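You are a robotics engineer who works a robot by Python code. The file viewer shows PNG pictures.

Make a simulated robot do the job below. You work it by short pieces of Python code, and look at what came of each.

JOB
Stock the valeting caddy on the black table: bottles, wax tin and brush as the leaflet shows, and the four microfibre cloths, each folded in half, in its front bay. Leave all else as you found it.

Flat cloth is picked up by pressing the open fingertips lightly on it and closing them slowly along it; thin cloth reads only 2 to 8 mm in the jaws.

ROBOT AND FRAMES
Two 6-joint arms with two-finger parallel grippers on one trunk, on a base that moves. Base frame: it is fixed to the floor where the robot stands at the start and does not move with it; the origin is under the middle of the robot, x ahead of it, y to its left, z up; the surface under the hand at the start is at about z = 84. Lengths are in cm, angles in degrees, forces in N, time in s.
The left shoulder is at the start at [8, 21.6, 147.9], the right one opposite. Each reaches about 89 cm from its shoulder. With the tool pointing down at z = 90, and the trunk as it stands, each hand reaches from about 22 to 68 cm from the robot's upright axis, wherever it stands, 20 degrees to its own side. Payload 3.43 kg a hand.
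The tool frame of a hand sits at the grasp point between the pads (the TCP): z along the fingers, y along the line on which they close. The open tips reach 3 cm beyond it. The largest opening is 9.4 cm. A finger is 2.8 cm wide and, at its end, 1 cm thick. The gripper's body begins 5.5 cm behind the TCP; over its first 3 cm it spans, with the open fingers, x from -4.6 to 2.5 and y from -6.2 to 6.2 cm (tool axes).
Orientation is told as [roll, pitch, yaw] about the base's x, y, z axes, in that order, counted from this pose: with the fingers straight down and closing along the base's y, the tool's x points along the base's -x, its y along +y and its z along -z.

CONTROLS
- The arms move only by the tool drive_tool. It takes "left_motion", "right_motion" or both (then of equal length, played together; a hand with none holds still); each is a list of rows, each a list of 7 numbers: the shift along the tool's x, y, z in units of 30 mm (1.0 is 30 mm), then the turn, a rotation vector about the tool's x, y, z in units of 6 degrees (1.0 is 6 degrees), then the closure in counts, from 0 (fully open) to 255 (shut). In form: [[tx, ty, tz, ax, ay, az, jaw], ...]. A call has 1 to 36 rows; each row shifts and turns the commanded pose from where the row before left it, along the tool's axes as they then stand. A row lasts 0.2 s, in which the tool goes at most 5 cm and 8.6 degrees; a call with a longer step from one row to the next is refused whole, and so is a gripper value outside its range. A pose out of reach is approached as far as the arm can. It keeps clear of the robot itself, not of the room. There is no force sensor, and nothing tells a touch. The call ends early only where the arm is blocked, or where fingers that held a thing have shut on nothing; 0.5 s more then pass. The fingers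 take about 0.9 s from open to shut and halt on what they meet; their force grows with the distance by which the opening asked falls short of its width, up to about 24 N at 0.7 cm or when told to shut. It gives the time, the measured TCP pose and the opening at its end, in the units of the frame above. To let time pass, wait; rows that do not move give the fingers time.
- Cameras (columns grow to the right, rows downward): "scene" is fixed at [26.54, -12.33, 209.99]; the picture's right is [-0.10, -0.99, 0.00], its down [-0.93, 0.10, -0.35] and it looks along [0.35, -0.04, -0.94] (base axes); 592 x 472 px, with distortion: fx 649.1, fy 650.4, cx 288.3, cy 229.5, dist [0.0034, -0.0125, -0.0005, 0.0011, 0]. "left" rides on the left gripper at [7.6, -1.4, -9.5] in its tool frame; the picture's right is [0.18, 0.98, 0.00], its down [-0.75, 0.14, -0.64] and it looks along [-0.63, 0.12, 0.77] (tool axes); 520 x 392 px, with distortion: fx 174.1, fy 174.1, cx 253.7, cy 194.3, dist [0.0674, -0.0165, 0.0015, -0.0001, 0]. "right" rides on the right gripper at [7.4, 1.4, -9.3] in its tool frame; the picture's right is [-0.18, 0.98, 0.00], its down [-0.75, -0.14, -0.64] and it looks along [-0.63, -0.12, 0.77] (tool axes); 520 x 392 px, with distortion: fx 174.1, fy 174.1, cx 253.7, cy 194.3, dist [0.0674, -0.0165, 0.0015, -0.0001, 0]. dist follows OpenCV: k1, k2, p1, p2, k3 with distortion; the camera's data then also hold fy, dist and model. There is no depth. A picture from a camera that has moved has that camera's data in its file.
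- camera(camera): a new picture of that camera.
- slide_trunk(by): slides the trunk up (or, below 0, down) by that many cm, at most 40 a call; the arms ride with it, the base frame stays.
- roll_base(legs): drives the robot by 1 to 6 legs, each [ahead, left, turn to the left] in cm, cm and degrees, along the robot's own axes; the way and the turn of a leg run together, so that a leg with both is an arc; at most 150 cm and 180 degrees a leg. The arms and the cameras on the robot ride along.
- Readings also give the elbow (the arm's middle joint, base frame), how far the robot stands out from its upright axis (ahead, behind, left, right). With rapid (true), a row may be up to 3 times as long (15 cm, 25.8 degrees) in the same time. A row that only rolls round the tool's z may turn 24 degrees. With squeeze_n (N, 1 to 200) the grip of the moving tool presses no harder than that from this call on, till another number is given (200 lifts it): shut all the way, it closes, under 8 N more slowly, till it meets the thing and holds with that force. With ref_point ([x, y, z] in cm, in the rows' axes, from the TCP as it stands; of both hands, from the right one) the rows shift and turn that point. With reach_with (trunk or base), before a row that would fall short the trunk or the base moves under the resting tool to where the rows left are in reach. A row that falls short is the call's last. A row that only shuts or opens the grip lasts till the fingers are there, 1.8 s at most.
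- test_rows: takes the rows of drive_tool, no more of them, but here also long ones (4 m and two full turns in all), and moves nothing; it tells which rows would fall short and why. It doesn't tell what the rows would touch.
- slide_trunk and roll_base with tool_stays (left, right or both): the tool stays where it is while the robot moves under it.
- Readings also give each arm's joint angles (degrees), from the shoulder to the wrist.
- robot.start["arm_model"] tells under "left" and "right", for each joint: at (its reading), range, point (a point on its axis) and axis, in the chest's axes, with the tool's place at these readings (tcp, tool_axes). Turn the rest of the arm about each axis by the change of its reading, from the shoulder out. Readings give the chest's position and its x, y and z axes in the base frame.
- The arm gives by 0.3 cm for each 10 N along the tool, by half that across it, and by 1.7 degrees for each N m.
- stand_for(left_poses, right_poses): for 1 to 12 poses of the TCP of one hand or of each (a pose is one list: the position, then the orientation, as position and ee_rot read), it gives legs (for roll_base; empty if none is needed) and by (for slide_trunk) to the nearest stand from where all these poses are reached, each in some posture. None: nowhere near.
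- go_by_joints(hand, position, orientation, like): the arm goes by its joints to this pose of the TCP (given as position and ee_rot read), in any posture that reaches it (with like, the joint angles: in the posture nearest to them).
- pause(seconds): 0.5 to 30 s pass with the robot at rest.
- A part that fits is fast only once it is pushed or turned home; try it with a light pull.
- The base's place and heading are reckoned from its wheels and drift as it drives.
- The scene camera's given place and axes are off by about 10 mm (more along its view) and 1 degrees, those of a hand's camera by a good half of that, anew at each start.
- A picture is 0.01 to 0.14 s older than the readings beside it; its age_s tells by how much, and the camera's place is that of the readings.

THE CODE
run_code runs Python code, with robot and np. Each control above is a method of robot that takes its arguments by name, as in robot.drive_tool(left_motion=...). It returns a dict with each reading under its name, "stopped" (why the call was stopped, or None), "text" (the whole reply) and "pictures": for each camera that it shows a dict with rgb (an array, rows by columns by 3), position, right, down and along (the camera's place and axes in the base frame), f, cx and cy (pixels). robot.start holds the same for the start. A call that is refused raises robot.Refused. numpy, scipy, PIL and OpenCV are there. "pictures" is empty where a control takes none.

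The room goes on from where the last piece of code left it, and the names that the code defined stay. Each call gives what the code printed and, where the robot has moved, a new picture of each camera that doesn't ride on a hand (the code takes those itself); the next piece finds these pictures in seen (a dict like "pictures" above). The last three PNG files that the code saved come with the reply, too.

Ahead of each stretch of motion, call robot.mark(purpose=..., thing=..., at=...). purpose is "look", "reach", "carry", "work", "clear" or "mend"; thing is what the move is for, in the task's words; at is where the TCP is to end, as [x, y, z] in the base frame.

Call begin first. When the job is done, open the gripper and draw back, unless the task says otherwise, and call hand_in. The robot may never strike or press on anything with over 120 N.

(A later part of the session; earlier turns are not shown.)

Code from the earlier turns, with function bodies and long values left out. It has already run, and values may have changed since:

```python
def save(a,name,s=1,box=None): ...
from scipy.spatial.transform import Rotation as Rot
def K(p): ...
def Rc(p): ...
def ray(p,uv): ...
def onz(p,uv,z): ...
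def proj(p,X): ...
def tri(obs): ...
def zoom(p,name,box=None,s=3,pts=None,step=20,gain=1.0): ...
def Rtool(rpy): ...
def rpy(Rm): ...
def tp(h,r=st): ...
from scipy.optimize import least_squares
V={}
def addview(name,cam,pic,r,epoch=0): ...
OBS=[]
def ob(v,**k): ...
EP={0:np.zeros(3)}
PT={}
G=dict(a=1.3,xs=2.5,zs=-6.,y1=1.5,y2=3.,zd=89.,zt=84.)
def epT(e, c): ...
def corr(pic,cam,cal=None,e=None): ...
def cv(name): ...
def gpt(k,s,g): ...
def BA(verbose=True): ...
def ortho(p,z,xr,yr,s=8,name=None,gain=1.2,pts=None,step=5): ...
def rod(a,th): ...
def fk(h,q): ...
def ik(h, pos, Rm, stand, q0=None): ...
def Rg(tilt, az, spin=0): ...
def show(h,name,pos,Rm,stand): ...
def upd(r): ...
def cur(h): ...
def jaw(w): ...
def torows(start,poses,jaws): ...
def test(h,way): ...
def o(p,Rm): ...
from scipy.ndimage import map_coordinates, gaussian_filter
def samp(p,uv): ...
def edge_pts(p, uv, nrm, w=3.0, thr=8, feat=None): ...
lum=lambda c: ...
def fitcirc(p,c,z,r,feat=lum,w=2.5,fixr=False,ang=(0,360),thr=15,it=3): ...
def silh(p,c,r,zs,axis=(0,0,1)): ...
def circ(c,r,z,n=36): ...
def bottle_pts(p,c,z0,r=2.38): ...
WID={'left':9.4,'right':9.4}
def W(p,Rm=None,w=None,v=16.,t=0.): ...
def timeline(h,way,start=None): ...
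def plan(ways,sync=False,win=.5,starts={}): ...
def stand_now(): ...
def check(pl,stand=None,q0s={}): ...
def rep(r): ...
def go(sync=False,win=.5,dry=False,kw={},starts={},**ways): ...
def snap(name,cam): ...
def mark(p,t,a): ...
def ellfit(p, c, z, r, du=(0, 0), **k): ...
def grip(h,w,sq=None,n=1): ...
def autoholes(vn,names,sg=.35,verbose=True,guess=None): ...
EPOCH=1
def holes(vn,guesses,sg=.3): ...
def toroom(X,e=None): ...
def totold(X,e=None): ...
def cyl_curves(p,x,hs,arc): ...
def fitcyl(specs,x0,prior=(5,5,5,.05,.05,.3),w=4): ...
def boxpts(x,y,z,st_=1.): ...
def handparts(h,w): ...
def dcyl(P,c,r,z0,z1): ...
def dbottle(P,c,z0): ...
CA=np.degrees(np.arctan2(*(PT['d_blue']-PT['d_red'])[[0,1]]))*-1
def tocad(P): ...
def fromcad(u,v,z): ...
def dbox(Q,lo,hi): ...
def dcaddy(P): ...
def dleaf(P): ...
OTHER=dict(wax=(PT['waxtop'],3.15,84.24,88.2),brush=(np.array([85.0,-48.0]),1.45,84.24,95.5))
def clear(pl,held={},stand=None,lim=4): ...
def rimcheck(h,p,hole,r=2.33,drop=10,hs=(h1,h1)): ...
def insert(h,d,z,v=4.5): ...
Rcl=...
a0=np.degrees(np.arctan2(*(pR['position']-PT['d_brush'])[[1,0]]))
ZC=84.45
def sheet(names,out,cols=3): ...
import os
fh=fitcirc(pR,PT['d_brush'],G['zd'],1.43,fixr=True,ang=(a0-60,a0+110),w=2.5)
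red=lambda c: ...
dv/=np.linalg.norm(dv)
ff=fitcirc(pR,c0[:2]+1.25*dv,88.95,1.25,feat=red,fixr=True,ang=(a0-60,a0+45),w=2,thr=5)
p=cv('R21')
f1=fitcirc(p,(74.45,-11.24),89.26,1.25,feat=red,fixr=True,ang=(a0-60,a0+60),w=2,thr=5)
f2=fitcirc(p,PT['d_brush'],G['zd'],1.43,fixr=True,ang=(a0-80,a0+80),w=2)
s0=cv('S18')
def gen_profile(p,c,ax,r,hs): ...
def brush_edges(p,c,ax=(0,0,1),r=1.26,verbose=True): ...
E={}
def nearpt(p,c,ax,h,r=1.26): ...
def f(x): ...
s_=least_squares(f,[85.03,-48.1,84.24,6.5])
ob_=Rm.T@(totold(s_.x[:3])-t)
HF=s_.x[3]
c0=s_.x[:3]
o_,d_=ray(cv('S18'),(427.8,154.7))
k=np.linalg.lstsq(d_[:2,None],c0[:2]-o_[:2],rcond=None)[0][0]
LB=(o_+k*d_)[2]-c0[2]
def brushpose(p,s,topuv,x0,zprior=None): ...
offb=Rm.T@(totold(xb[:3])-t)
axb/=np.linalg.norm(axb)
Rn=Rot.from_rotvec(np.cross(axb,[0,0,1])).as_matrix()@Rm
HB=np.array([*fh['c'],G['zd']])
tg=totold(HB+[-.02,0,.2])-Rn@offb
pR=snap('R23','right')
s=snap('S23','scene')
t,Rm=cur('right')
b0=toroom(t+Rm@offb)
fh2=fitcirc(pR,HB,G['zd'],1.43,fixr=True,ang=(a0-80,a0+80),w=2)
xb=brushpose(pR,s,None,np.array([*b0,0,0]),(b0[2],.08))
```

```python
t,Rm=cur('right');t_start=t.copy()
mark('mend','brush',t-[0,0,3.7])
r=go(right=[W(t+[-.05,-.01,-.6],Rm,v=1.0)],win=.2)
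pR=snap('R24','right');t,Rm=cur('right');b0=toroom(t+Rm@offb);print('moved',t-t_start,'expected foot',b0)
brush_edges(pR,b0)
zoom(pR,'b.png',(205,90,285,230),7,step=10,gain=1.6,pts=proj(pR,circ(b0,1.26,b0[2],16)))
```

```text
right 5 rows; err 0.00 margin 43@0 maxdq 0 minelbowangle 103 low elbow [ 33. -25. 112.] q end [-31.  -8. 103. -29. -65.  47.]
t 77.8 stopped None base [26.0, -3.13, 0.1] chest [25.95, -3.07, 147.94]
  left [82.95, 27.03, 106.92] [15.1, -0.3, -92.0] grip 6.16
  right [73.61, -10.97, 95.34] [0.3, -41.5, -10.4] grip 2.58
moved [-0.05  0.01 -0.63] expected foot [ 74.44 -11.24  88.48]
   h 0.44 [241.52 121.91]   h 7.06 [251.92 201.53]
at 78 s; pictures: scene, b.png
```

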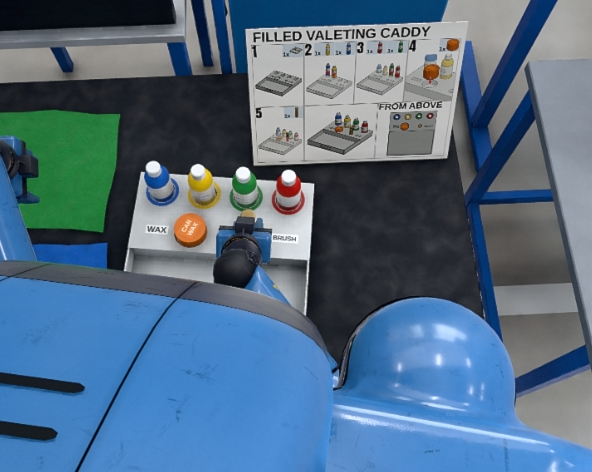

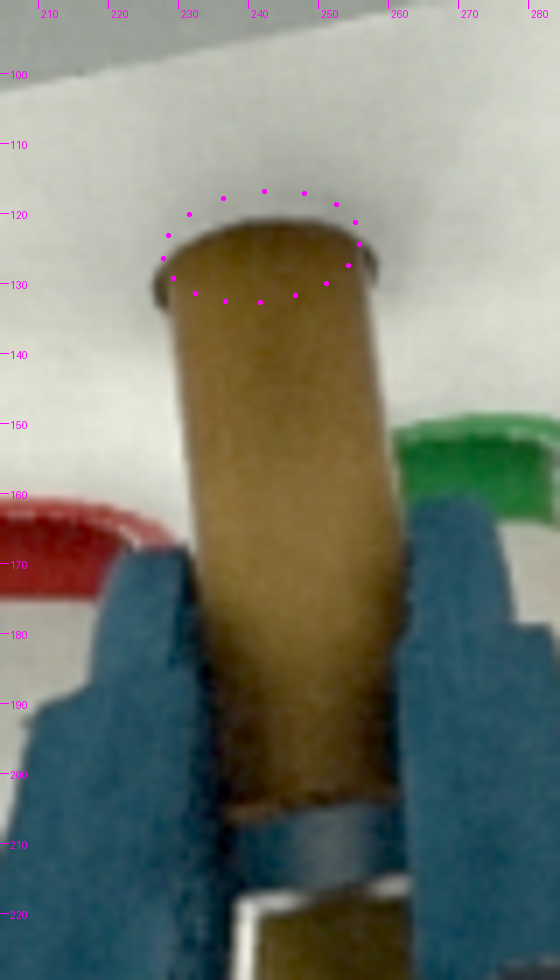

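```python
t,Rm=cur('right')
r=go(right=[W(t+[.02,0,-3.12],Rm,v=3)],win=.2)
if not r['stopped'] and r['right_position'][2]<92.5:
    t,Rm=cur('right');mark('clear','brush',t-8*Rm[:,2]);r=grip('right',4.8)
    OTHER['brush']=(PT['d_brush'],1.45,84.95,96.4)
pR=snap('R25','right')
brush_edges(pR,np.array([*HB[:2],84.93]))
zoom(pR,'b.png',(140,100,360,250),5,step=10,gain=1.4)
```

```text
right 7 rows; err 0.01 margin 45@0 maxdq 1 minelbowangle 97 low elbow [ 33. -25. 112.] q end [-32.  -7.  97. -30. -60.  50.]
t 79.5 stopped None base [26.0, -3.13, 0.0] chest [25.96, -3.07, 147.94]
  left [82.95, 27.03, 106.91] [15.1, -0.3, -92.0] grip 6.16
  right [73.61, -10.97, 92.25] [0.3, -41.5, -10.4] grip 2.58
t 80.5 stopped None base [26.0, -3.13, 0.1] chest [25.94, -3.07, 147.94]
  left [82.95, 27.03, 106.92] [15.1, -0.3, -92.0] grip 6.16
  right [73.63, -10.96, 92.24] [0.3, -41.5, -10.4] grip 4.78
   h -0.62 [239.22 105.31]   h 7.01 [250.98 195.29]
at 81 s; pictures: scene, b.png
```

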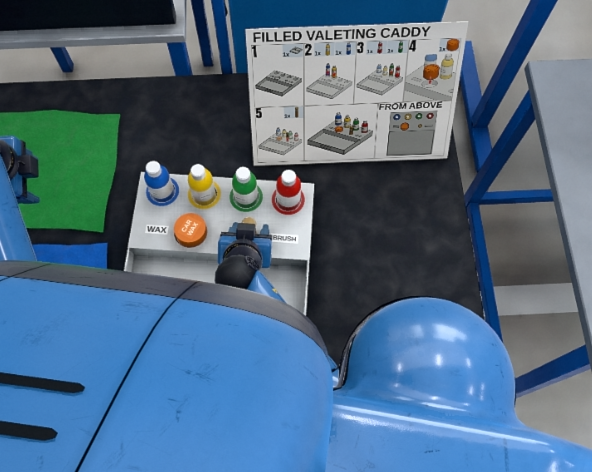

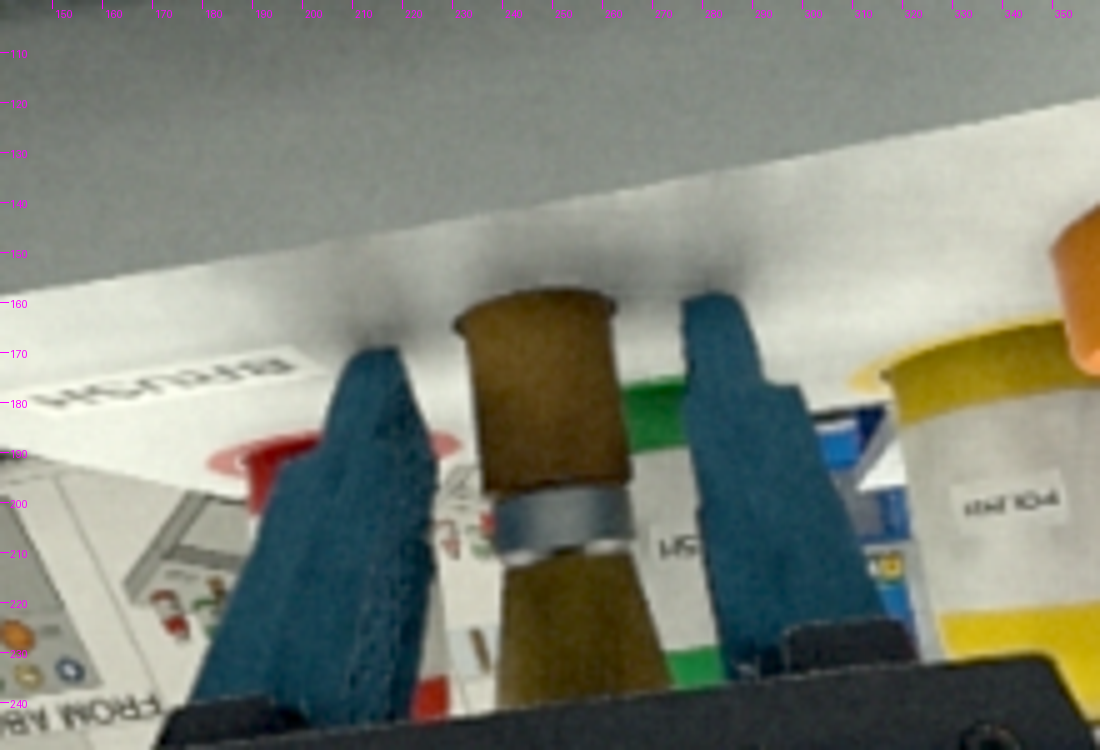

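```python
def pair(P,az,tilt,hd,w=None,v=16.,t=0.,room=True,dz=(0,0)):
    # P: point midway between the two hands' fingertips (room frame)
    a=np.radians(az);ey=np.array([-np.sin(a),np.cos(a),0]);out={}
    for h,sg,d in(('left',1,dz[0]),('right',-1,dz[1])):
        Rm=Rcl(h,az-(EP[EPOCH][2] if room else 0),tilt);X=np.array(P,float)+sg*hd*ey+[0,0,d]
        out[h]=W((totold(X) if room else X)-3*Rm[:,2],Rm,w,v,t)
    return out
def ways(*ps): return {h:[p[h] for p in ps] for h in('left','right')}
def pinch_geom(pl_,pr_):
    pl_=np.array(pl_,float);pr_=np.array(pr_,float);d=pl_-pr_;return (pl_+pr_)/2,np.degrees(np.arctan2(-d[0],d[1])),np.linalg.norm(d)/2
def lay(hd,zf,L=11.5,u0=-1.2,u1=-15.2,tilt=30,v0=0):
    return [pair(fromcad(u0,v0,zf+L+1.2),CA,tilt,hd,v=10),pair(fromcad(u0-1.8,v0,zf+L-.3),CA,tilt,hd,v=6),pair(fromcad(u0-7.6,v0,zf+L-4.2),CA,tilt,hd,v=7),pair(fromcad(u1,v0,zf+1.2),CA,tilt,hd,v=7)]
def simcheck(ps,stand,cl=True):
    w=ways(*ps);starts={h:(w[h][0]['p'],w[h][0]['R']) for h in w};pl=plan({h:w[h][1:] for h in w},True,starts=starts)
    check(pl,stand,{'left':[0,20,90,0,-100,-90],'right':[0,20,90,0,-100,90]})
    if cl: clear(pl,stand=stand,lim=3)
CL=dict(blue=((65.3,44.6),(64.1,21.0)),yellow=((66.5,78.3),(65,54.3)),green=((97.6,41.8),(95,19.3)),red=((98.8,76.5),(98.4,52.8)))
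A_=(8,15,0,135)
c,az,hd=pinch_geom(*CL['blue']);print(c,az,hd)
simcheck([pair([*c,91],az,10,hd,5),pair([*c,84.2],az,0,hd,5),pair([*c,92],az,8,hd,0),pair([*c,103],az,28,hd),pair(fromcad(-3,0,103),CA,30,hd)]+lay(hd,84.75)+[pair(fromcad(-15.2,0,85.95),CA,30,hd,2.5,t=.5),pair(fromcad(-19,0,93),CA,30,hd)],A_)
for n,stand in(('yellow',(10,48,0,135)),('green',(30,31,0,135)),('red',(31,58,3,135)),('red',(31,56,8,135))):
    c,az,hd=pinch_geom(*CL[n]);print(n,c,az,hd,stand)
    simcheck([pair([*c,91],az,10,hd,5),pair([*c,84.2],az,0,hd,5),pair([*c,92],az,8,hd,0),pair([c[0]-(6 if c[0]>80 else 0),c[1],103],az,30,hd)],stand)
```

```text
[64.7 32.8] -2.91083782616776 11.815244390193545
left 44 rows; err 0.01 margin 3@7 maxdq 7 minelbowangle 86 low elbow [22. 32. 99.] q end [-41.   6. 116. -15. -96. -65.]
right 44 rows; err 0.00 margin 4@13 maxdq 7 minelbowangle 70 low elbow [16. -7. 99.] q end [  9. -14. 137.  -1. -93. -89.]
left near: fing-caddy 0.2@37, fing-table 0.7@37, body-caddy 2.7@37
right near: fing-caddy 0.2@37, fing-table 0.7@37, body-caddy 2.7@37
hands 14.4@14
yellow [65.75 66.3 ] -3.576334374997351 12.023414656411049 (10, 48, 0, 135)
left 11 rows; err 0.00 margin 3@6 maxdq 7 minelbowangle 87 low elbow [ 32.  73. 102.] q end [  14.   18.  121.   10. -110. -103.]
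right 11 rows; err 0.00 margin 6@7 maxdq 7 minelbowangle 72 low elbow [ 33.  39. 105.] q end [ -39.   27.  105.  -21. -108.  -58.]
left near: fing-table 2.2@2
right near: fing-table 2.2@2
hands 14.8@10
green [96.3  30.55] -6.591609935031169 11.324862030064645 (30, 31, 0, 135)
left 12 rows; err 0.01 margin 10@11 maxdq 12 minelbowangle 51 low elbow [ 56.  49. 103.] q end [ -12.   24.  111.   -3. -105.  -86.]
right 12 rows; err 0.00 margin 7@11 maxdq 10 minelbowangle 62 low elbow [ 54.  14. 103.] q end [ -16.   22.  115.  -12. -108.  -74.]
left near: fing-table 2.2@2
right near: fing-table 2.2@2, cam-blue 2.2@2
hands 13.4@3
red [98.6  64.65] -0.9669255716442806 11.851687643538368 (31, 58, 3, 135)
left 12 rows; err 0.01 margin 10@11 maxdq 12 minelbowangle 48 low elbow [ 56.  79. 104.] q end [  -7.   25.  110.   -2. -105.  -88.]
right 12 rows; err 0.01 margin 9@11 maxdq 11 minelbowangle 51 low elbow [ 57.  44. 104.] q end [ -19.   25.  109.  -12. -106.  -73.]
left near: fing-table 2.2@2
right near: fing-table 2.2@2
hands 14.5@10
red [98.6  64.65] -0.9669255716442806 11.851687643538368 (31, 56, 8, 135)
left 12 rows; err 0.01 margin 12@11 maxdq 14 minelbowangle 37 low elbow [ 56.  78. 104.] q end [ -10.   27.  106.   -1. -103.  -89.]
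right 12 rows; err 0.00 margin 8@11 maxdq 11 minelbowangle 57 low elbow [ 58.  43. 103.] q end [ -16.   24.  112.  -13. -107.  -72.]
left near: fing-table 2.2@2
right near: fing-table 2.2@2
hands 14.5@10
at 81 s; pictures: none, as the robot has not moved
```

```python
t,Rm=cur('right')
wr=[W(t-8*Rm[:,2],v=13),W([70,-5,105],Rg(32,-6,35),v=18),W([78,4,107],Rcl('right',-3,16),5.6,v=18)]
pl=plan(dict(right=wr,left=[W(None)]));check(pl);clear(pl)
mark('reach','blue cloth',(64.1,21,87.2))
r=go(right=wr)
if not r['stopped']:
    r=upd(robot.roll_base(legs=[[-18,18,0]]));rep(r)
    r=upd(robot.slide_trunk(by=-10));rep(r)
    EPOCH=2;EP[2]=EP[1].copy()
    pR=snap('R26','right');pL=snap('L26','left');s=snap('S26','scene')
    kp=['t_b1','t_bfar','t_b3','t_b4','t_gnear','t_g3','t_y1','t_y2','t_r1','d_nl','d_frontl','d_fl']
    for p,n in((pR,'a.png'),(pL,'b.png')): zoom(p,n,(0,0,520,300),2.6,pts=proj(p,[PT[k] for k in kp if (PT[k]-p['position'])@p['along']>.5*np.linalg.norm(PT[k]-p['position'])]),gain=1.3)
```

```text
right 20 rows; err 0.00 margin 12@19 maxdq 9 minelbowangle 92 low elbow [ 34. -25. 112.] q end [ -37.   24.   92.  -10. -103.  -54.]
left 20 rows; err 0.00 margin 11@0 maxdq 0 minelbowangle 100 low elbow [ 49.  21. 115.] q end [  12.   18.  100.    4. -104. -102.]
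right near: fing-caddy 0.6@0, fing-brush 0.9@1, body-brush 2.7@0
left near: 
hands 14.1@19
right 20 rows; err 0.00 margin 12@19 maxdq 9 minelbowangle 92 low elbow [ 34. -25. 112.] q end [ -37.   24.   92.  -10. -103.  -54.]
t 85.7 stopped None base [26.0, -3.13, 0.1] chest [25.94, -3.08, 147.94]
  left [82.94, 27.02, 106.91] [15.1, -0.3, -92.0] grip 6.16
  right [78.0, 3.92, 107.06] [-16.2, -0.3, 86.8] grip 5.48
t 88.5 stopped None base [7.75, 15.16, -0.1] chest [7.58, 15.07, 147.94]
  left [64.65, 45.07, 106.94] [15.1, -0.3, -92.0] grip 6.16
  right [59.67, 21.97, 107.09] [-16.3, -0.2, 86.7] grip 5.48
t 90.2 stopped None base [7.76, 15.15, -0.1] chest [7.68, 14.96, 138.01]
  left [64.73, 45.01, 97.01] [15.1, -0.3, -92.0] grip 6.16
  right [59.76, 21.9, 97.17] [-16.2, -0.3, 86.7] grip 5.48
at 90 s; pictures: scene, a.png, b.png
```

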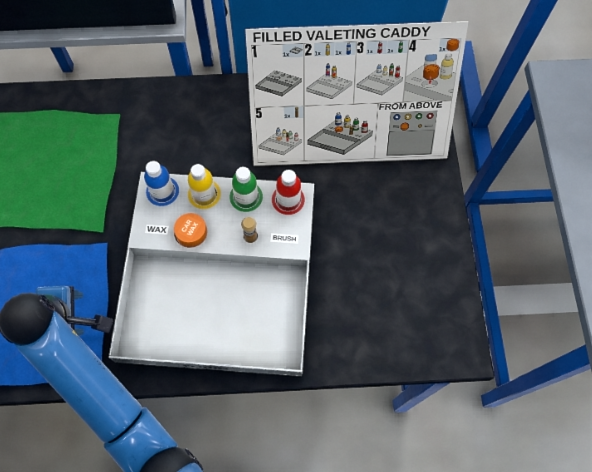

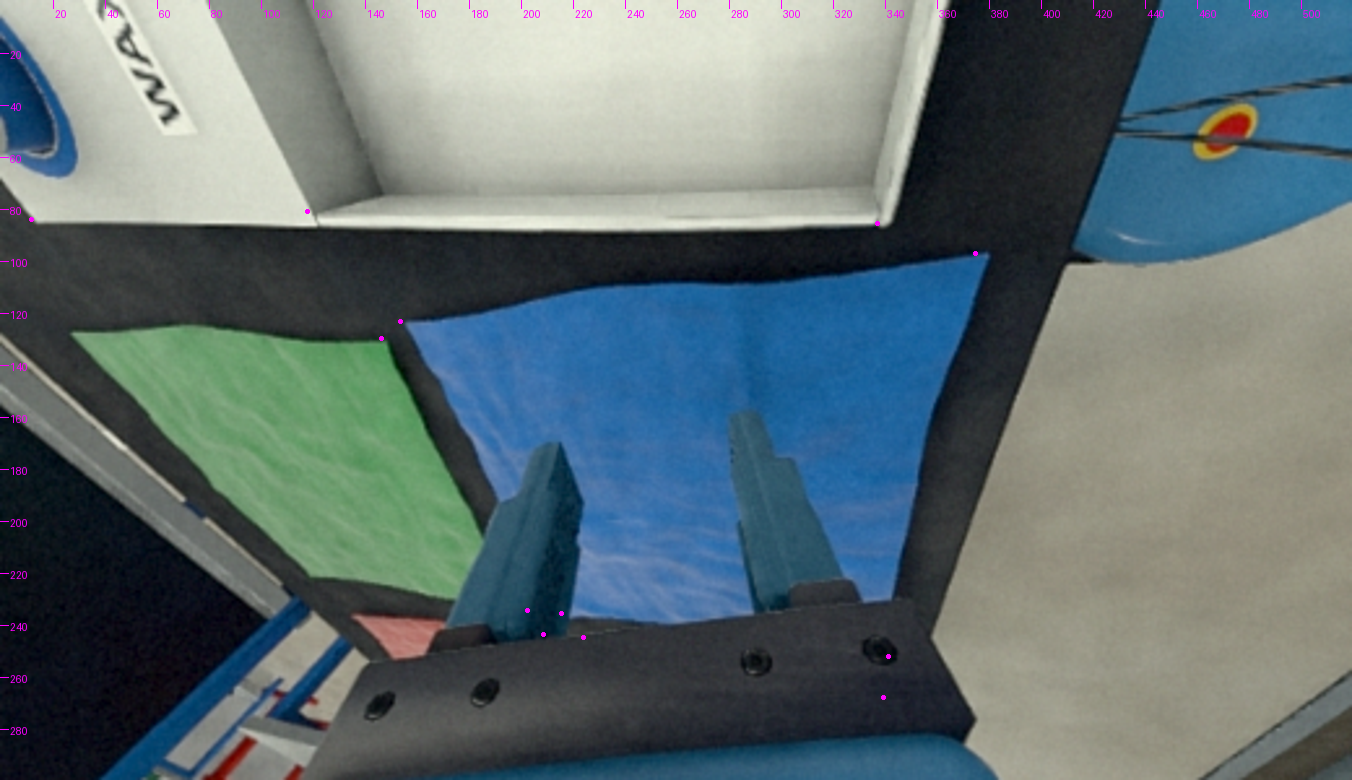

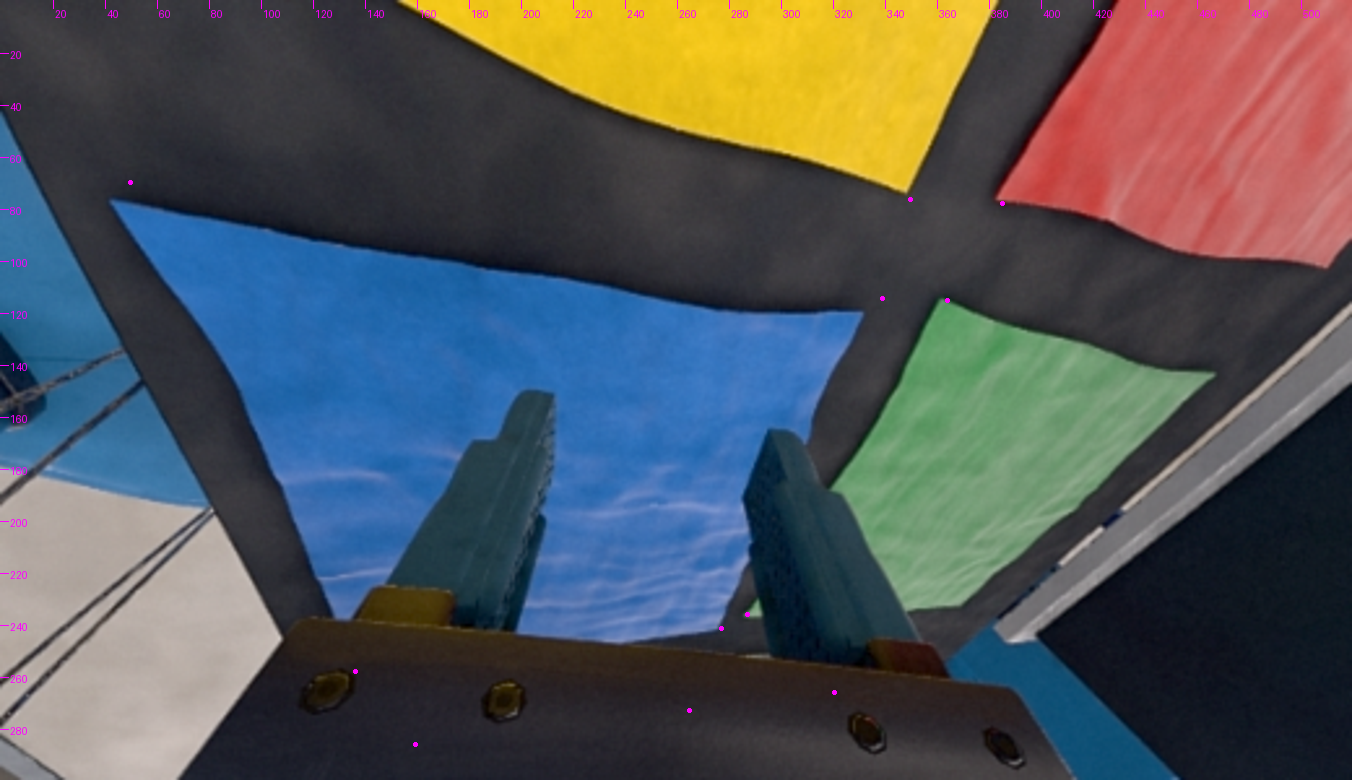

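```python
OBS[:]=[o_ for o_ in OBS if o_[1]!='t_b3']
ob('R26',t_b1=(379.5,96.7,.7),t_bfar=(155,122.8,.7),t_gnear=(147.7,130.3,.7),t_gfar=(26,126.7,1),t_g4=(118.5,220.7,1),t_r2=(134.3,236,1),d_fl=(12.3,84.3,1),d_nl=(120.7,83,1.2),d_frontl=(342.3,86,1.2))
ob('L26',t_b4=(41,75.3,1),t_b3=(331.5,118.7,.7),t_y2=(348.5,73,.7),t_r1=(381.8,75.5,.7),t_g3=(361,113.3,.7),t_g4=(467.3,142.3,1),t_r2=(509.7,101.5,1),t_gfar=(368.5,232,1))
BA()
pR=cv('R26');pL=cv('L26')
print('base outline on floor/top',[onz(pR,u,z) for u in((412,95),(440,100),(480,93),(519,77)) for z in (25,)])
def outline(p,uvs,z=84.45): return np.array([onz(p,u,z)[:2] for u in uvs])
ortho(pR,ZC,(44,86),(12,54),14,'a.png',gain=1.4,step=2+3);ortho(pL,ZC,(44,86),(12,54),14,'b.png',gain=1.4);sheet(['a.png','b.png'],'c.png',2);os.remove('a.png');os.remove('b.png')
```

```text
cost 67.87619130598715
{'scene': array([0.18, 0.14, 0.59, 1.27, 0.59, 0.36]), 'left': array([ 0.13, -0.36,  0.37, -0.14,  0.04,  0.53]), 'right': array([ 0.13, -0.58, -1.63, -0.18,  0.53,  0.22])}
{'a': np.float64(1.35), 'xs': np.float64(2.4), 'zs': np.float64(-6.37), 'y1': np.float64(2.17), 'y2': np.float64(3.96), 'zd': np.float64(88.92), 'zt': np.float64(84.28)} sd zd 0.04
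{0: array([0., 0., 0.]), 1: array([-0.24, -0.1 ,  0.05]), 2: array([ 0.12, -0.2 ,  0.02])}
capblue [97.25 -0.48 98.79] [0.07 0.05 0.05]
capgreen [ 74.37 -34.47  98.79] [0.08 0.05 0.06]
capred [108.23   1.87  98.83] [0.12 0.07 0.13]
capyel [ 66.77 -29.91  98.77] [0.09 0.05 0.07]
d_blue [86.33  5.8  88.93] [0.06 0.04 0.05]
d_brush [ 74.5  -11.21  88.93] [0.05 0.04 0.05]
d_fl [91.13 10.04 88.92] [0.08 0.06 0.05]
d_fr [ 84.63 -25.36  88.91] [0.13 0.08 0.05]
d_frontl [53.36 17.07 88.92] [0.06 0.06 0.05]
d_frontr [ 46.92 -18.21  88.92] [0.1  0.11 0.05]
d_green [ 83.16 -11.12  88.92] [0.06 0.04 0.05]
d_nl [74.58 12.75 88.91] [0.08 0.05 0.05]
d_nr [ 68.17 -21.81  88.91] [0.08 0.05 0.05]
d_red [ 81.57 -19.57  88.93] [0.06 0.04 0.05]
d_wax [76.67  0.59 88.93] [0.05 0.04 0.05]
d_yel [84.77 -2.65 88.92] [0.05 0.04 0.05]
t_b1 [49.6  19.82 84.27] [0.07 0.08 0.17]
t_b3 [79.35 46.24 84.28] [0.23 0.13 0.22]
t_b4 [50.56 47.78 84.49] [0.11 0.1  0.14]
t_bfar [77.95 18.18 84.61] [0.09 0.06 0.1 ]
t_corner [ 42.4  -54.26  84.08] [0.1  0.24 0.22]
t_g3 [83.92 47.05 84.14] [0.14 0.1  0.14]
t_g4 [111.97  43.11  84.28] [0.23 0.15 0.13]
t_gfar [108.7   15.17  84.17] [0.14 0.09 0.11]
t_gnear [80.54 19.08 84.23] [0.09 0.06 0.1 ]
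t_r1 [83.97 51.36 84.18] [0.13 0.1  0.13]
t_r2 [112.37  50.48  84.33] [0.27 0.16 0.15]
t_r3 [114.39  79.63  84.37] [1.13 0.99 0.22]
t_r4 [84.69 80.08 84.28] [0.61 0.82 0.22]
t_y1 [50.7  54.57 84.28] [0.17 0.43 0.22]
t_y2 [78.98 51.21 84.23] [0.11 0.09 0.13]
t_y3 [82.11 79.72 84.28] [0.57 0.8  0.22]
waxtop [ 63.13 -42.81  88.13] [0.08 0.07 0.1 ]
  res ('L4', 'capblue', array([0.11, 0.83]), 0.4)
  res ('L0', ('left', 'tipn', -1), array([1.66, 0.11]), 0.7)
  res ('L0', ('left', 'tipn', 1), array([-1.71, -0.45]), 0.7)
  res ('R0', ('right', 'tipn', 1), array([-1.59, -0.08]), 0.7)
  res ('R0', ('right', 'tipf', 1), array([-1.27, -4.03]), 2)
base outline on floor/top [array([26.1 , 39.31, 25.  ]), array([18. , 42.5, 25. ]), array([ 8.66, 42.2 , 25.  ]), array([ 1.39, 39.1 , 25.  ])]
at 90 s; pictures: c.png
```

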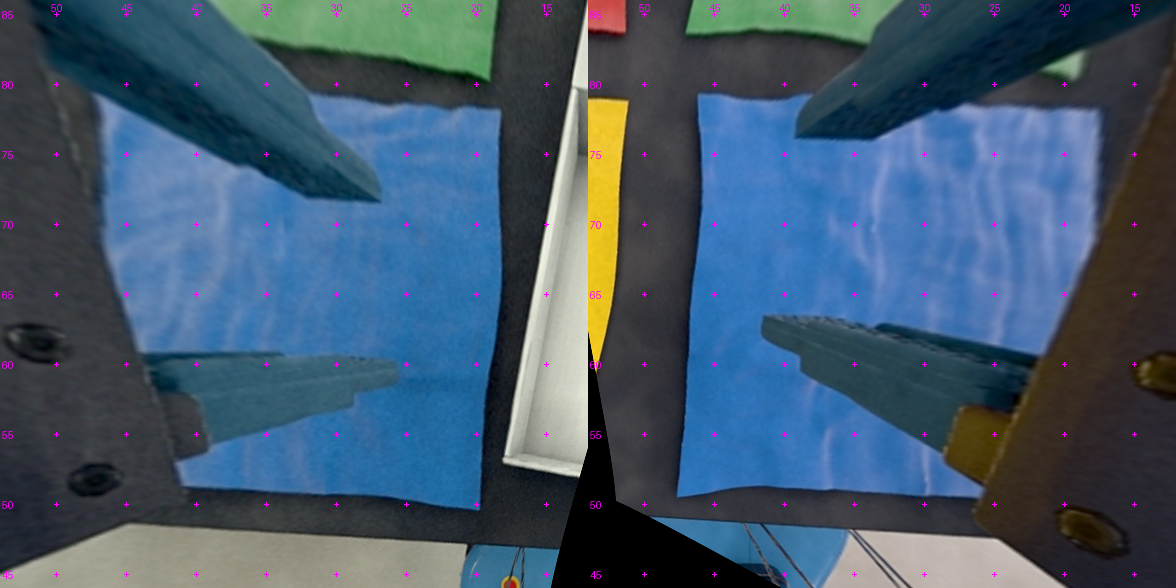

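```python
CO=(PT['d_nl']+PT['d_nr'])/2*[1,1,0]
CL['blue']=((65.0,44.3),(64.15,20.8))
c,az,hd=pinch_geom(*CL['blue']);print(c,az,hd)
ps=[pair([*c,86.5],az,0,hd,5.2,v=12),pair([*c,84.2],az,0,hd,v=3.5)]
w=ways(*ps);pl=plan(w,True);check(pl);clear(pl,lim=3)
mark('reach','blue cloth',w['right'][-1]['p'])
r=go(sync=True,kw=dict(squeeze_n=200),win=.4,**w)
print('commanded',[w[h][-1]['p'] for h in w])
pR=snap('R27','right');pL=snap('L27','left')
zoom(pR,'a.png',(60,40,460,260),3,gain=1.3);zoom(pL,'b.png',(60,40,460,260),3,gain=1.3)
```

```text
[64.58 32.55] -2.0714974813225053 11.757683657931947
left 10 rows; err 0.01 margin 11@1 maxdq 6 minelbowangle 76 low elbow [ 30.  39. 105.] q end [  10.   23.   76.   -0.  -99. -101.]
right 10 rows; err 0.01 margin 12@0 maxdq 9 minelbowangle 56 low elbow [ 30.   4. 106.] q end [-30.  35.  56.   0. -91. -58.]
left near: fing-table -0.0@9
right near: fing-table -0.0@9
hands 14.2@0
left 9 rows; err 0.01 margin 11@1 maxdq 6 minelbowangle 76 low elbow [ 31.  39. 105.] q end [  10.   23.   76.   -0.  -99. -101.]
right 9 rows; err 0.01 margin 12@0 maxdq 9 minelbowangle 56 low elbow [ 30.   4. 106.] q end [-30.  35.  56.   0. -91. -58.]
t 92.2 stopped None base [7.76, 15.15, -0.1] chest [7.66, 14.94, 138.02]
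  left [64.87, 44.49, 87.18] [0.2, 0.1, -92.1] grip 5.16
  right [64.06, 20.93, 87.2] [0.1, 0.0, 87.8] grip 5.18
commanded [array([64.89, 44.5 , 87.2 ]), array([64.03, 21.  , 87.2 ])]
at 92 s; pictures: scene, a.png, b.png
```

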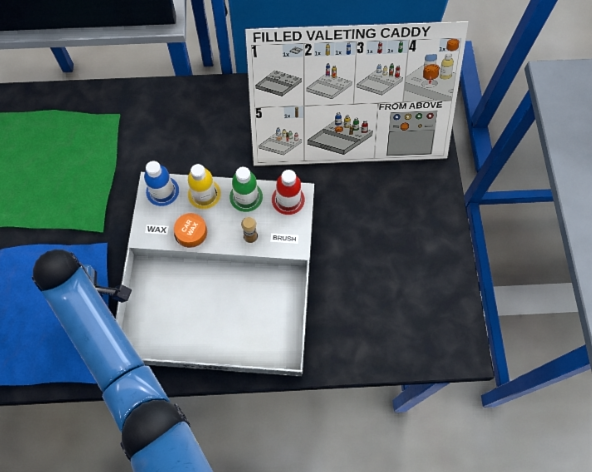

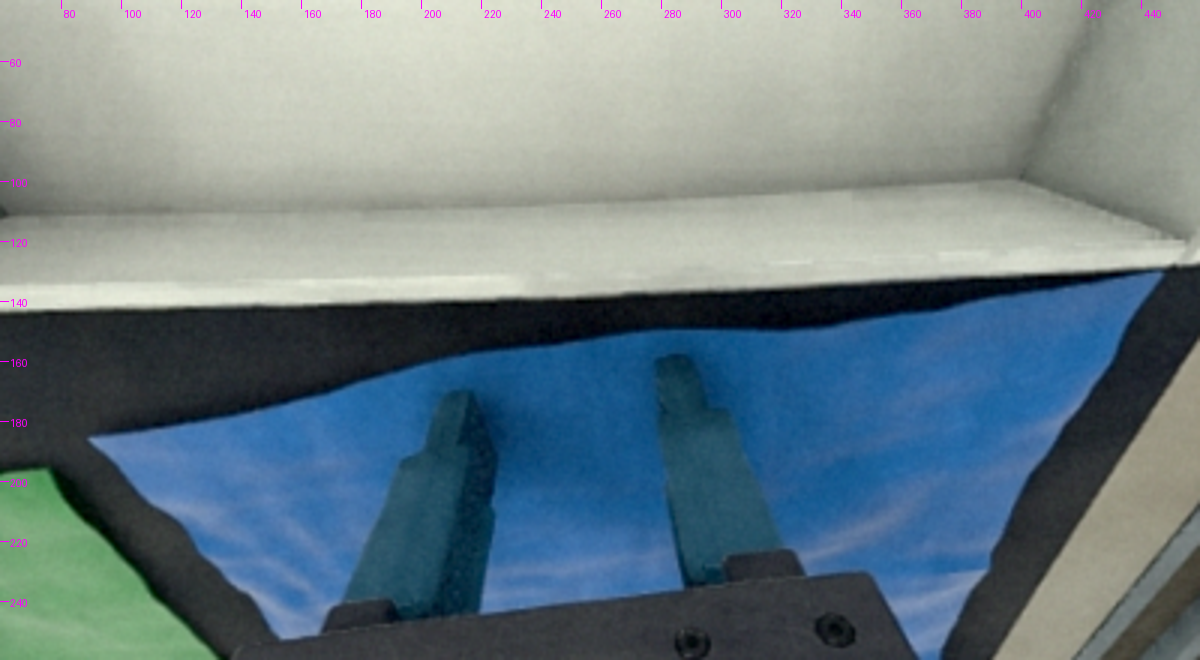

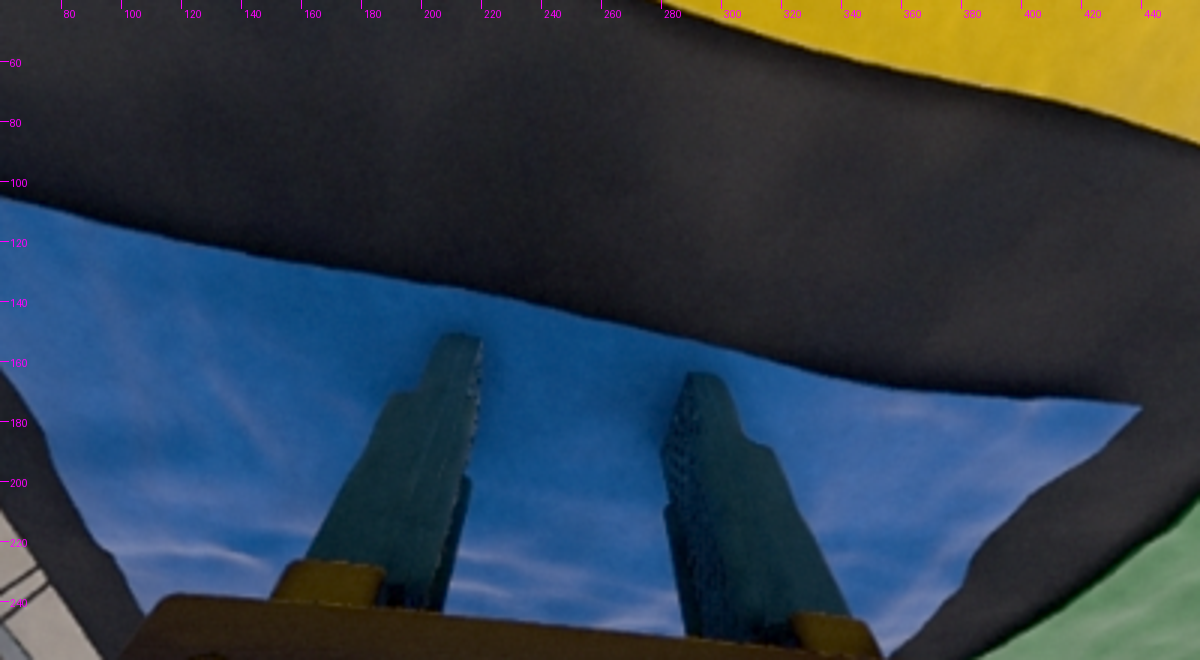

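```python
w=ways(pair([*c,83.85],az,0,hd,v=2))
r=go(sync=True,win=.2,**w)
print('commanded',[w[h][-1]['p'] for h in w])
pR=snap('R28','right');pL=snap('L28','left')
zoom(pR,'a.png',(160,120,340,240),5,gain=1.4);zoom(pL,'b.png',(160,120,340,240),5,gain=1.4)
```

```text
left 2 rows; err 0.00 margin 16@0 maxdq 0 minelbowangle 75 low elbow [ 33.  39. 106.] q end [  10.   23.   75.   -0.  -99. -101.]
right 2 rows; err 0.00 margin 24@0 maxdq 0 minelbowangle 55 low elbow [ 36.   5. 111.] q end [-30.  35.  55.   0. -91. -58.]
t 92.9 stopped None base [7.76, 15.14, -0.1] chest [7.53, 14.86, 138.03]
  left [64.88, 44.49, 87.16] [0.0, 0.1, -92.0] grip 5.16
  right [64.04, 20.94, 87.18] [-0.1, 0.1, 87.8] grip 5.18
commanded [array([64.89, 44.5 , 86.85]), array([64.03, 21.  , 86.85])]
at 93 s; pictures: scene, a.png, b.png
```

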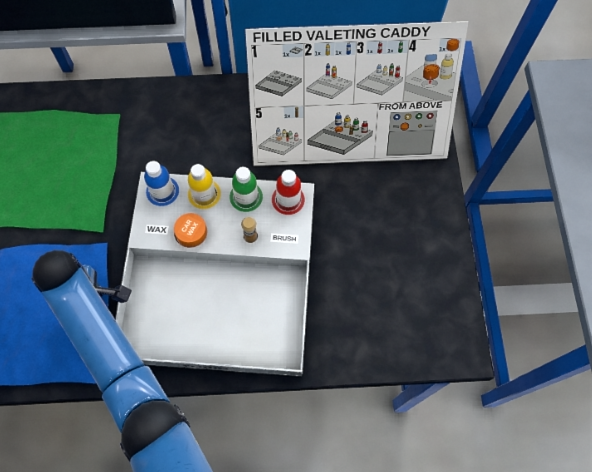

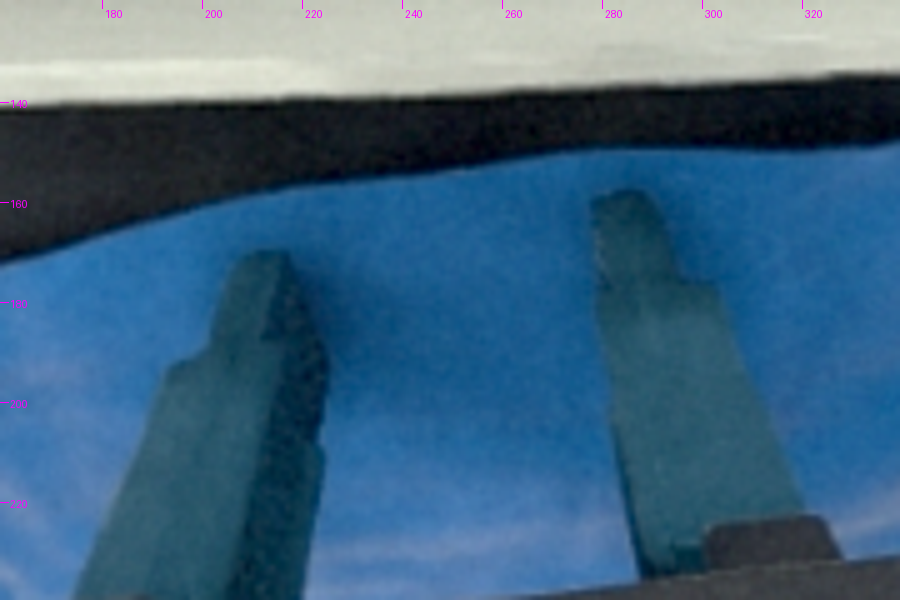

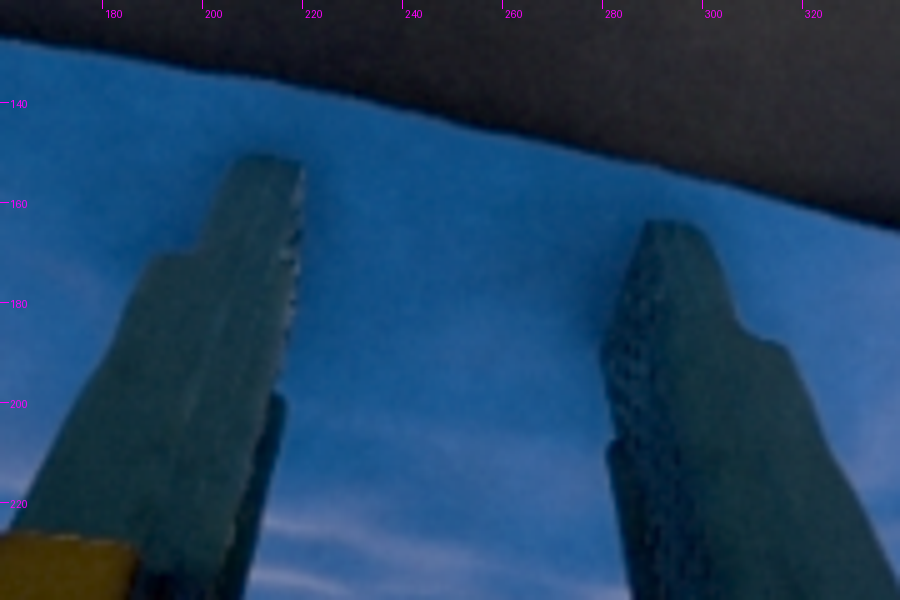

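```python
def pinch(w0=5.2):
    ws=list(np.arange(w0-.5,1.5,-.5))+[0]
    rows=[[0,0,0,0,0,0,jaw(x)] for x in ws]
    r=upd(robot.drive_tool(left_motion=rows,right_motion=rows));WID['left']=WID['right']=0;rep(r);return r
mark('work','blue cloth',cur('right')[0])
r=pinch()
pR=snap('R29','right');pL=snap('L29','left')
zoom(pR,'a.png',(60,40,460,260),3,gain=1.4);zoom(pL,'b.png',(60,40,460,260),3,gain=1.4)
```

```text
t 101.0 stopped None base [7.76, 15.15, -0.1] chest [7.53, 14.91, 138.01]
  left [64.92, 44.46, 87.16] [-0.1, -0.1, -91.9] grip 0.24
  right [64.08, 21.07, 87.2] [-0.2, -0.3, 88.1] grip 0.84
at 101 s; pictures: scene, a.png, b.png
```

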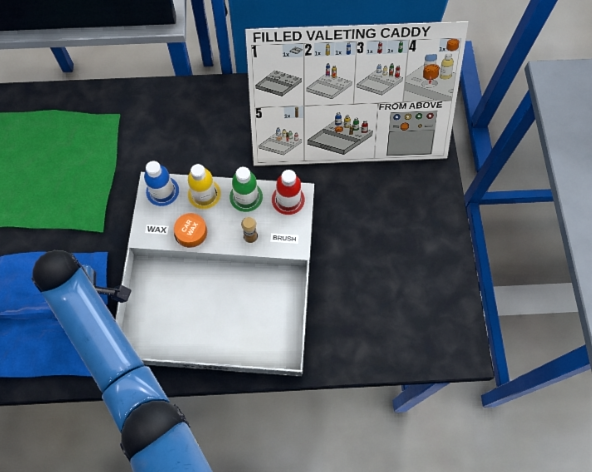

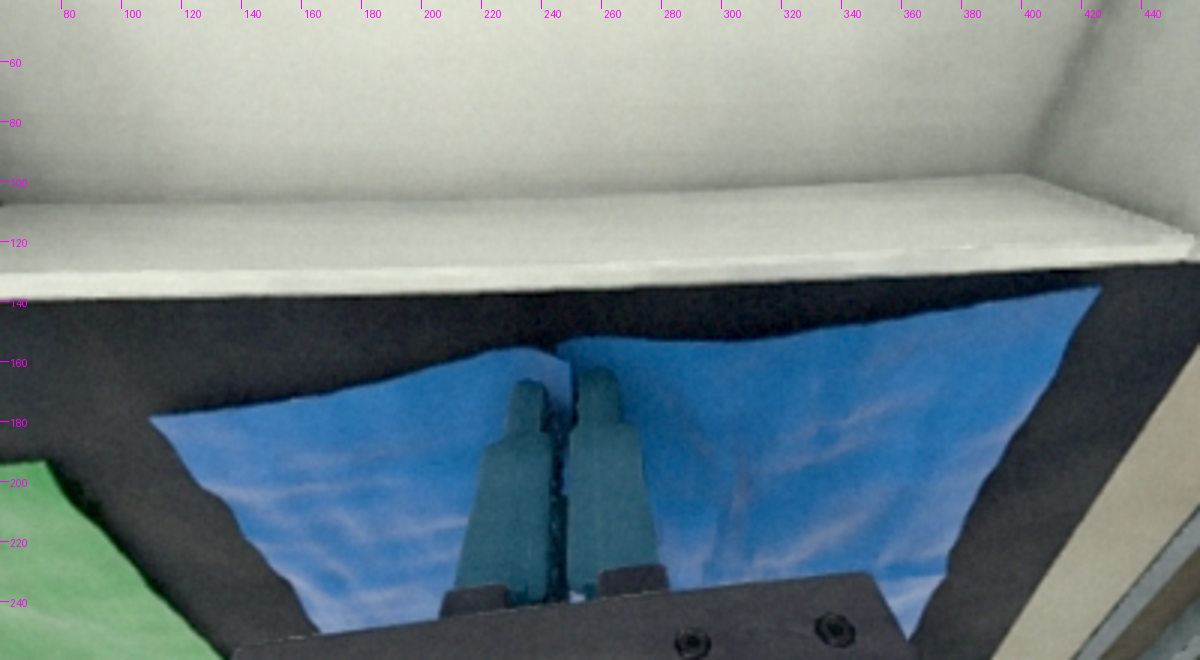

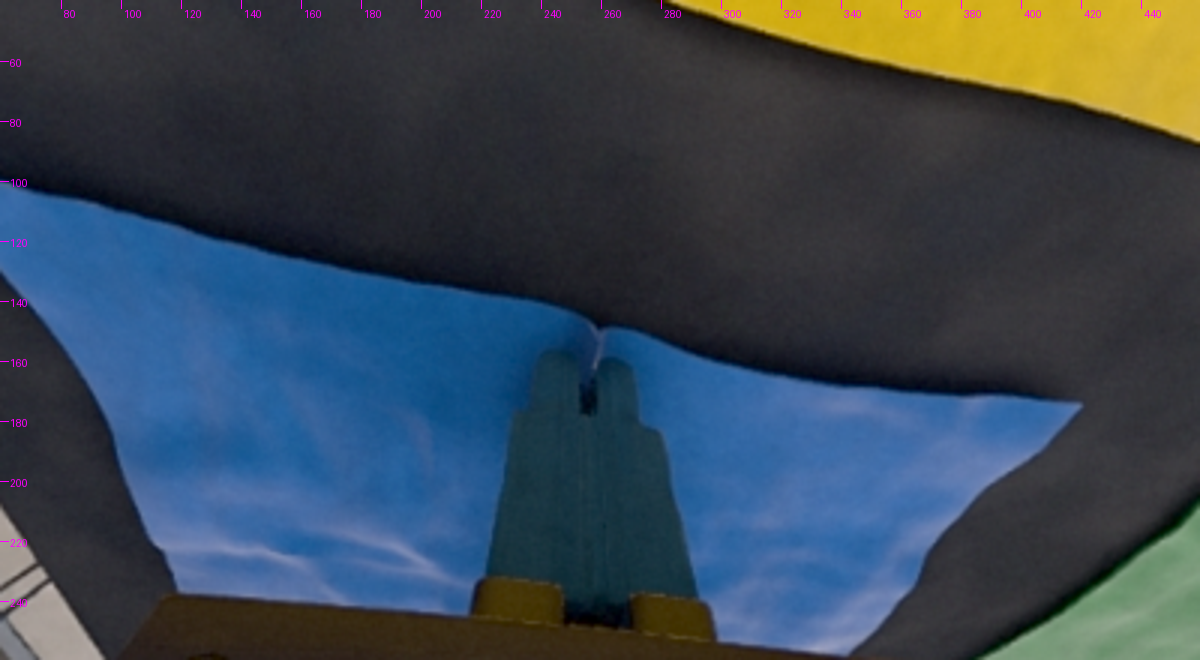

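```python
print([onz(pR,u,84.35) for u in((426.3,134.8),(109.5,177.7))],onz(pL,(420,173.5),84.35))
stt={h:(w[h][-1]['p'],w[h][-1]['R']) for h in w}
ps=[pair([*c,88],az,3,hd,v=7),pair([*c,93],az,13,hd,v=10),pair([c[0],c[1]-1,102.5],az-1,28,hd,v=12)]
w2=ways(*ps)
mark('work','blue cloth',w2['right'][-1]['p'])
r=go(sync=True,starts=stt,**w2)
pR=snap('R30','right');pL=snap('L30','left');s=snap('S30','scene')
zoom(pR,'a.png',(0,0,520,300),2.4,gain=1.4);zoom(pL,'b.png',(0,0,520,300),2.4,gain=1.4)
```

```text
[array([50.8 , 19.98, 84.35]), array([76.2 , 18.24, 84.35])] [77.96 46.08 84.35]
left 12 rows; err 0.00 margin 9@11 maxdq 6 minelbowangle 76 low elbow [ 29.  39. 104.] q end [  12.   16.  117.    7. -106. -101.]
right 12 rows; err 0.00 margin 11@11 maxdq 6 minelbowangle 56 low elbow [ 31.   4. 107.] q end [ -36.   25.  102.  -18. -104.  -59.]
t 103.9 stopped None base [7.76, 15.15, -0.1] chest [7.71, 14.95, 138.01]
  left [63.83, 43.64, 105.14] [27.5, -0.3, -93.2] grip 0.24
  right [62.38, 20.14, 105.05] [-28.0, 0.2, 87.3] grip 0.24
at 105 s; pictures: scene, a.png, b.png
```

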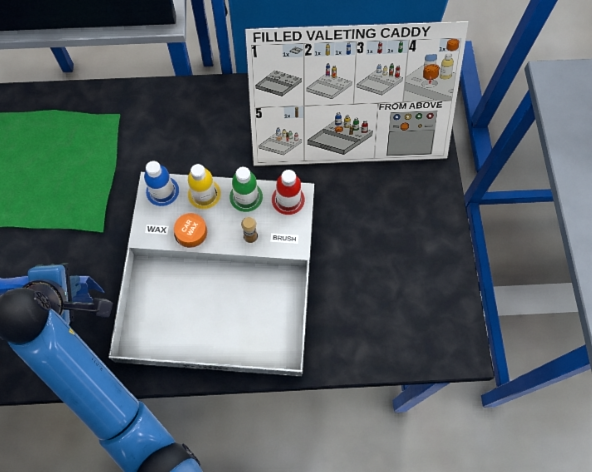

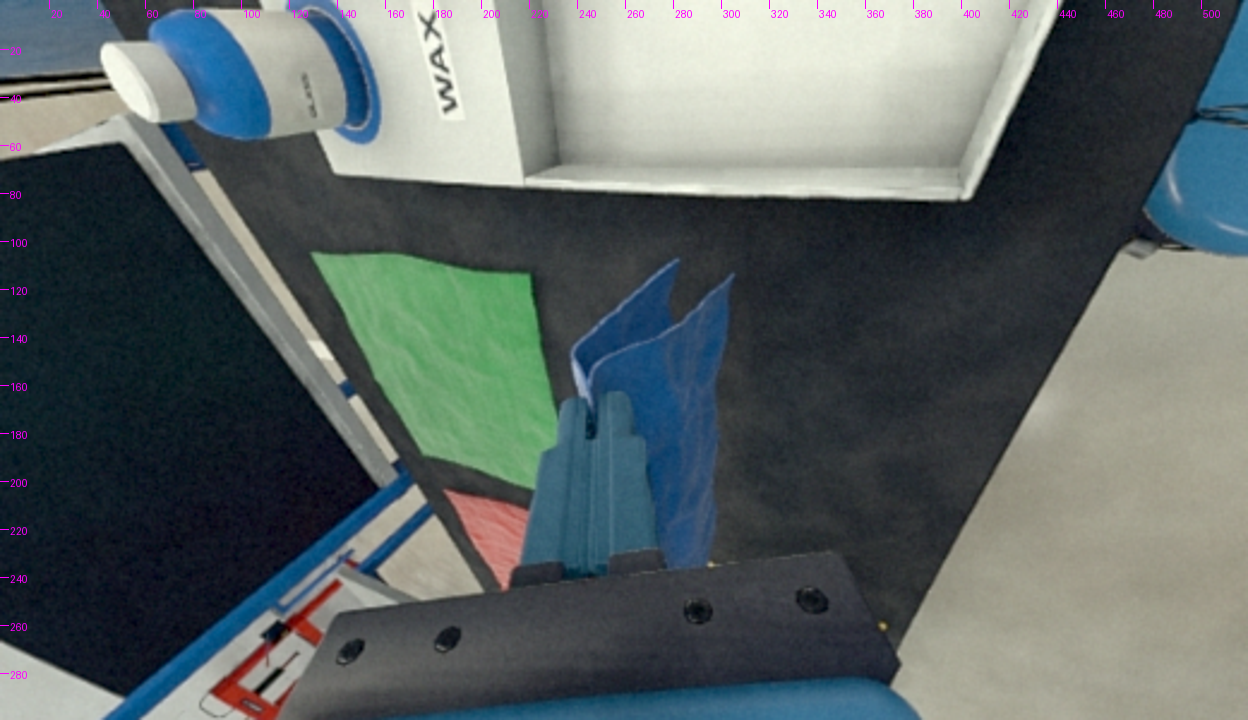

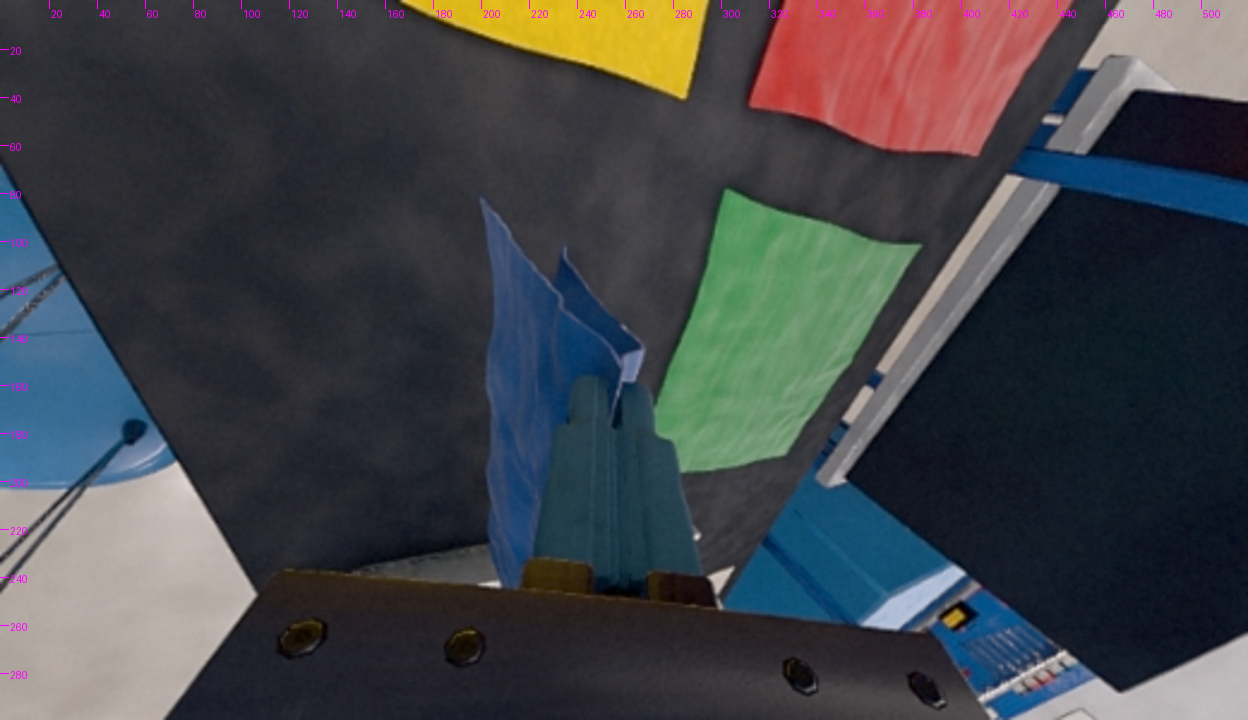

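```python
def tipmid():
    T={h:toroom(cur(h)[0]+3*cur(h)[1][:,2]) for h in('left','right')};return T
def atdist(p,uv,P,d):
    o_,dd=ray(p,uv);b=dd@(P-o_);disc=b*b-((P-o_)@(P-o_)-d*d);return o_+dd*(b+np.sqrt(max(disc,0)))
T=tipmid();ey=(T['left']-T['right']);ey/=np.linalg.norm(ey);print(T)
for p,h,sg,us in((pR,'right',-1,((282,107),(305,113))),(pL,'left',1,((199.5,81.5),(234.5,102)))):
    for u in us:
        print(h,[ (atdist(p,u,T[h]+sg*2.3*ey,d)-T[h]) for d in(12.3,13.3)])
zoom(s,'a.png',(0,240,160,350),7,step=10,gain=1.5)
```

```text
{'left': array([ 65.33,  43.35, 102.48]), 'right': array([ 63.91,  19.86, 102.4 ])}
right [array([  1.33,  -2.29, -12.22]), array([  1.72,  -2.03, -13.17])]
right [array([ -1.58,  -1.31, -12.18]), array([ -1.29,  -1.  , -13.19])]
left [array([ -0.57,   3.6 , -12.2 ]), array([ -0.31,   3.39, -13.24])]
left [array([  3.39,   1.78, -11.84]), array([  3.79,   1.52, -12.76])]
at 105 s; pictures: a.png
```

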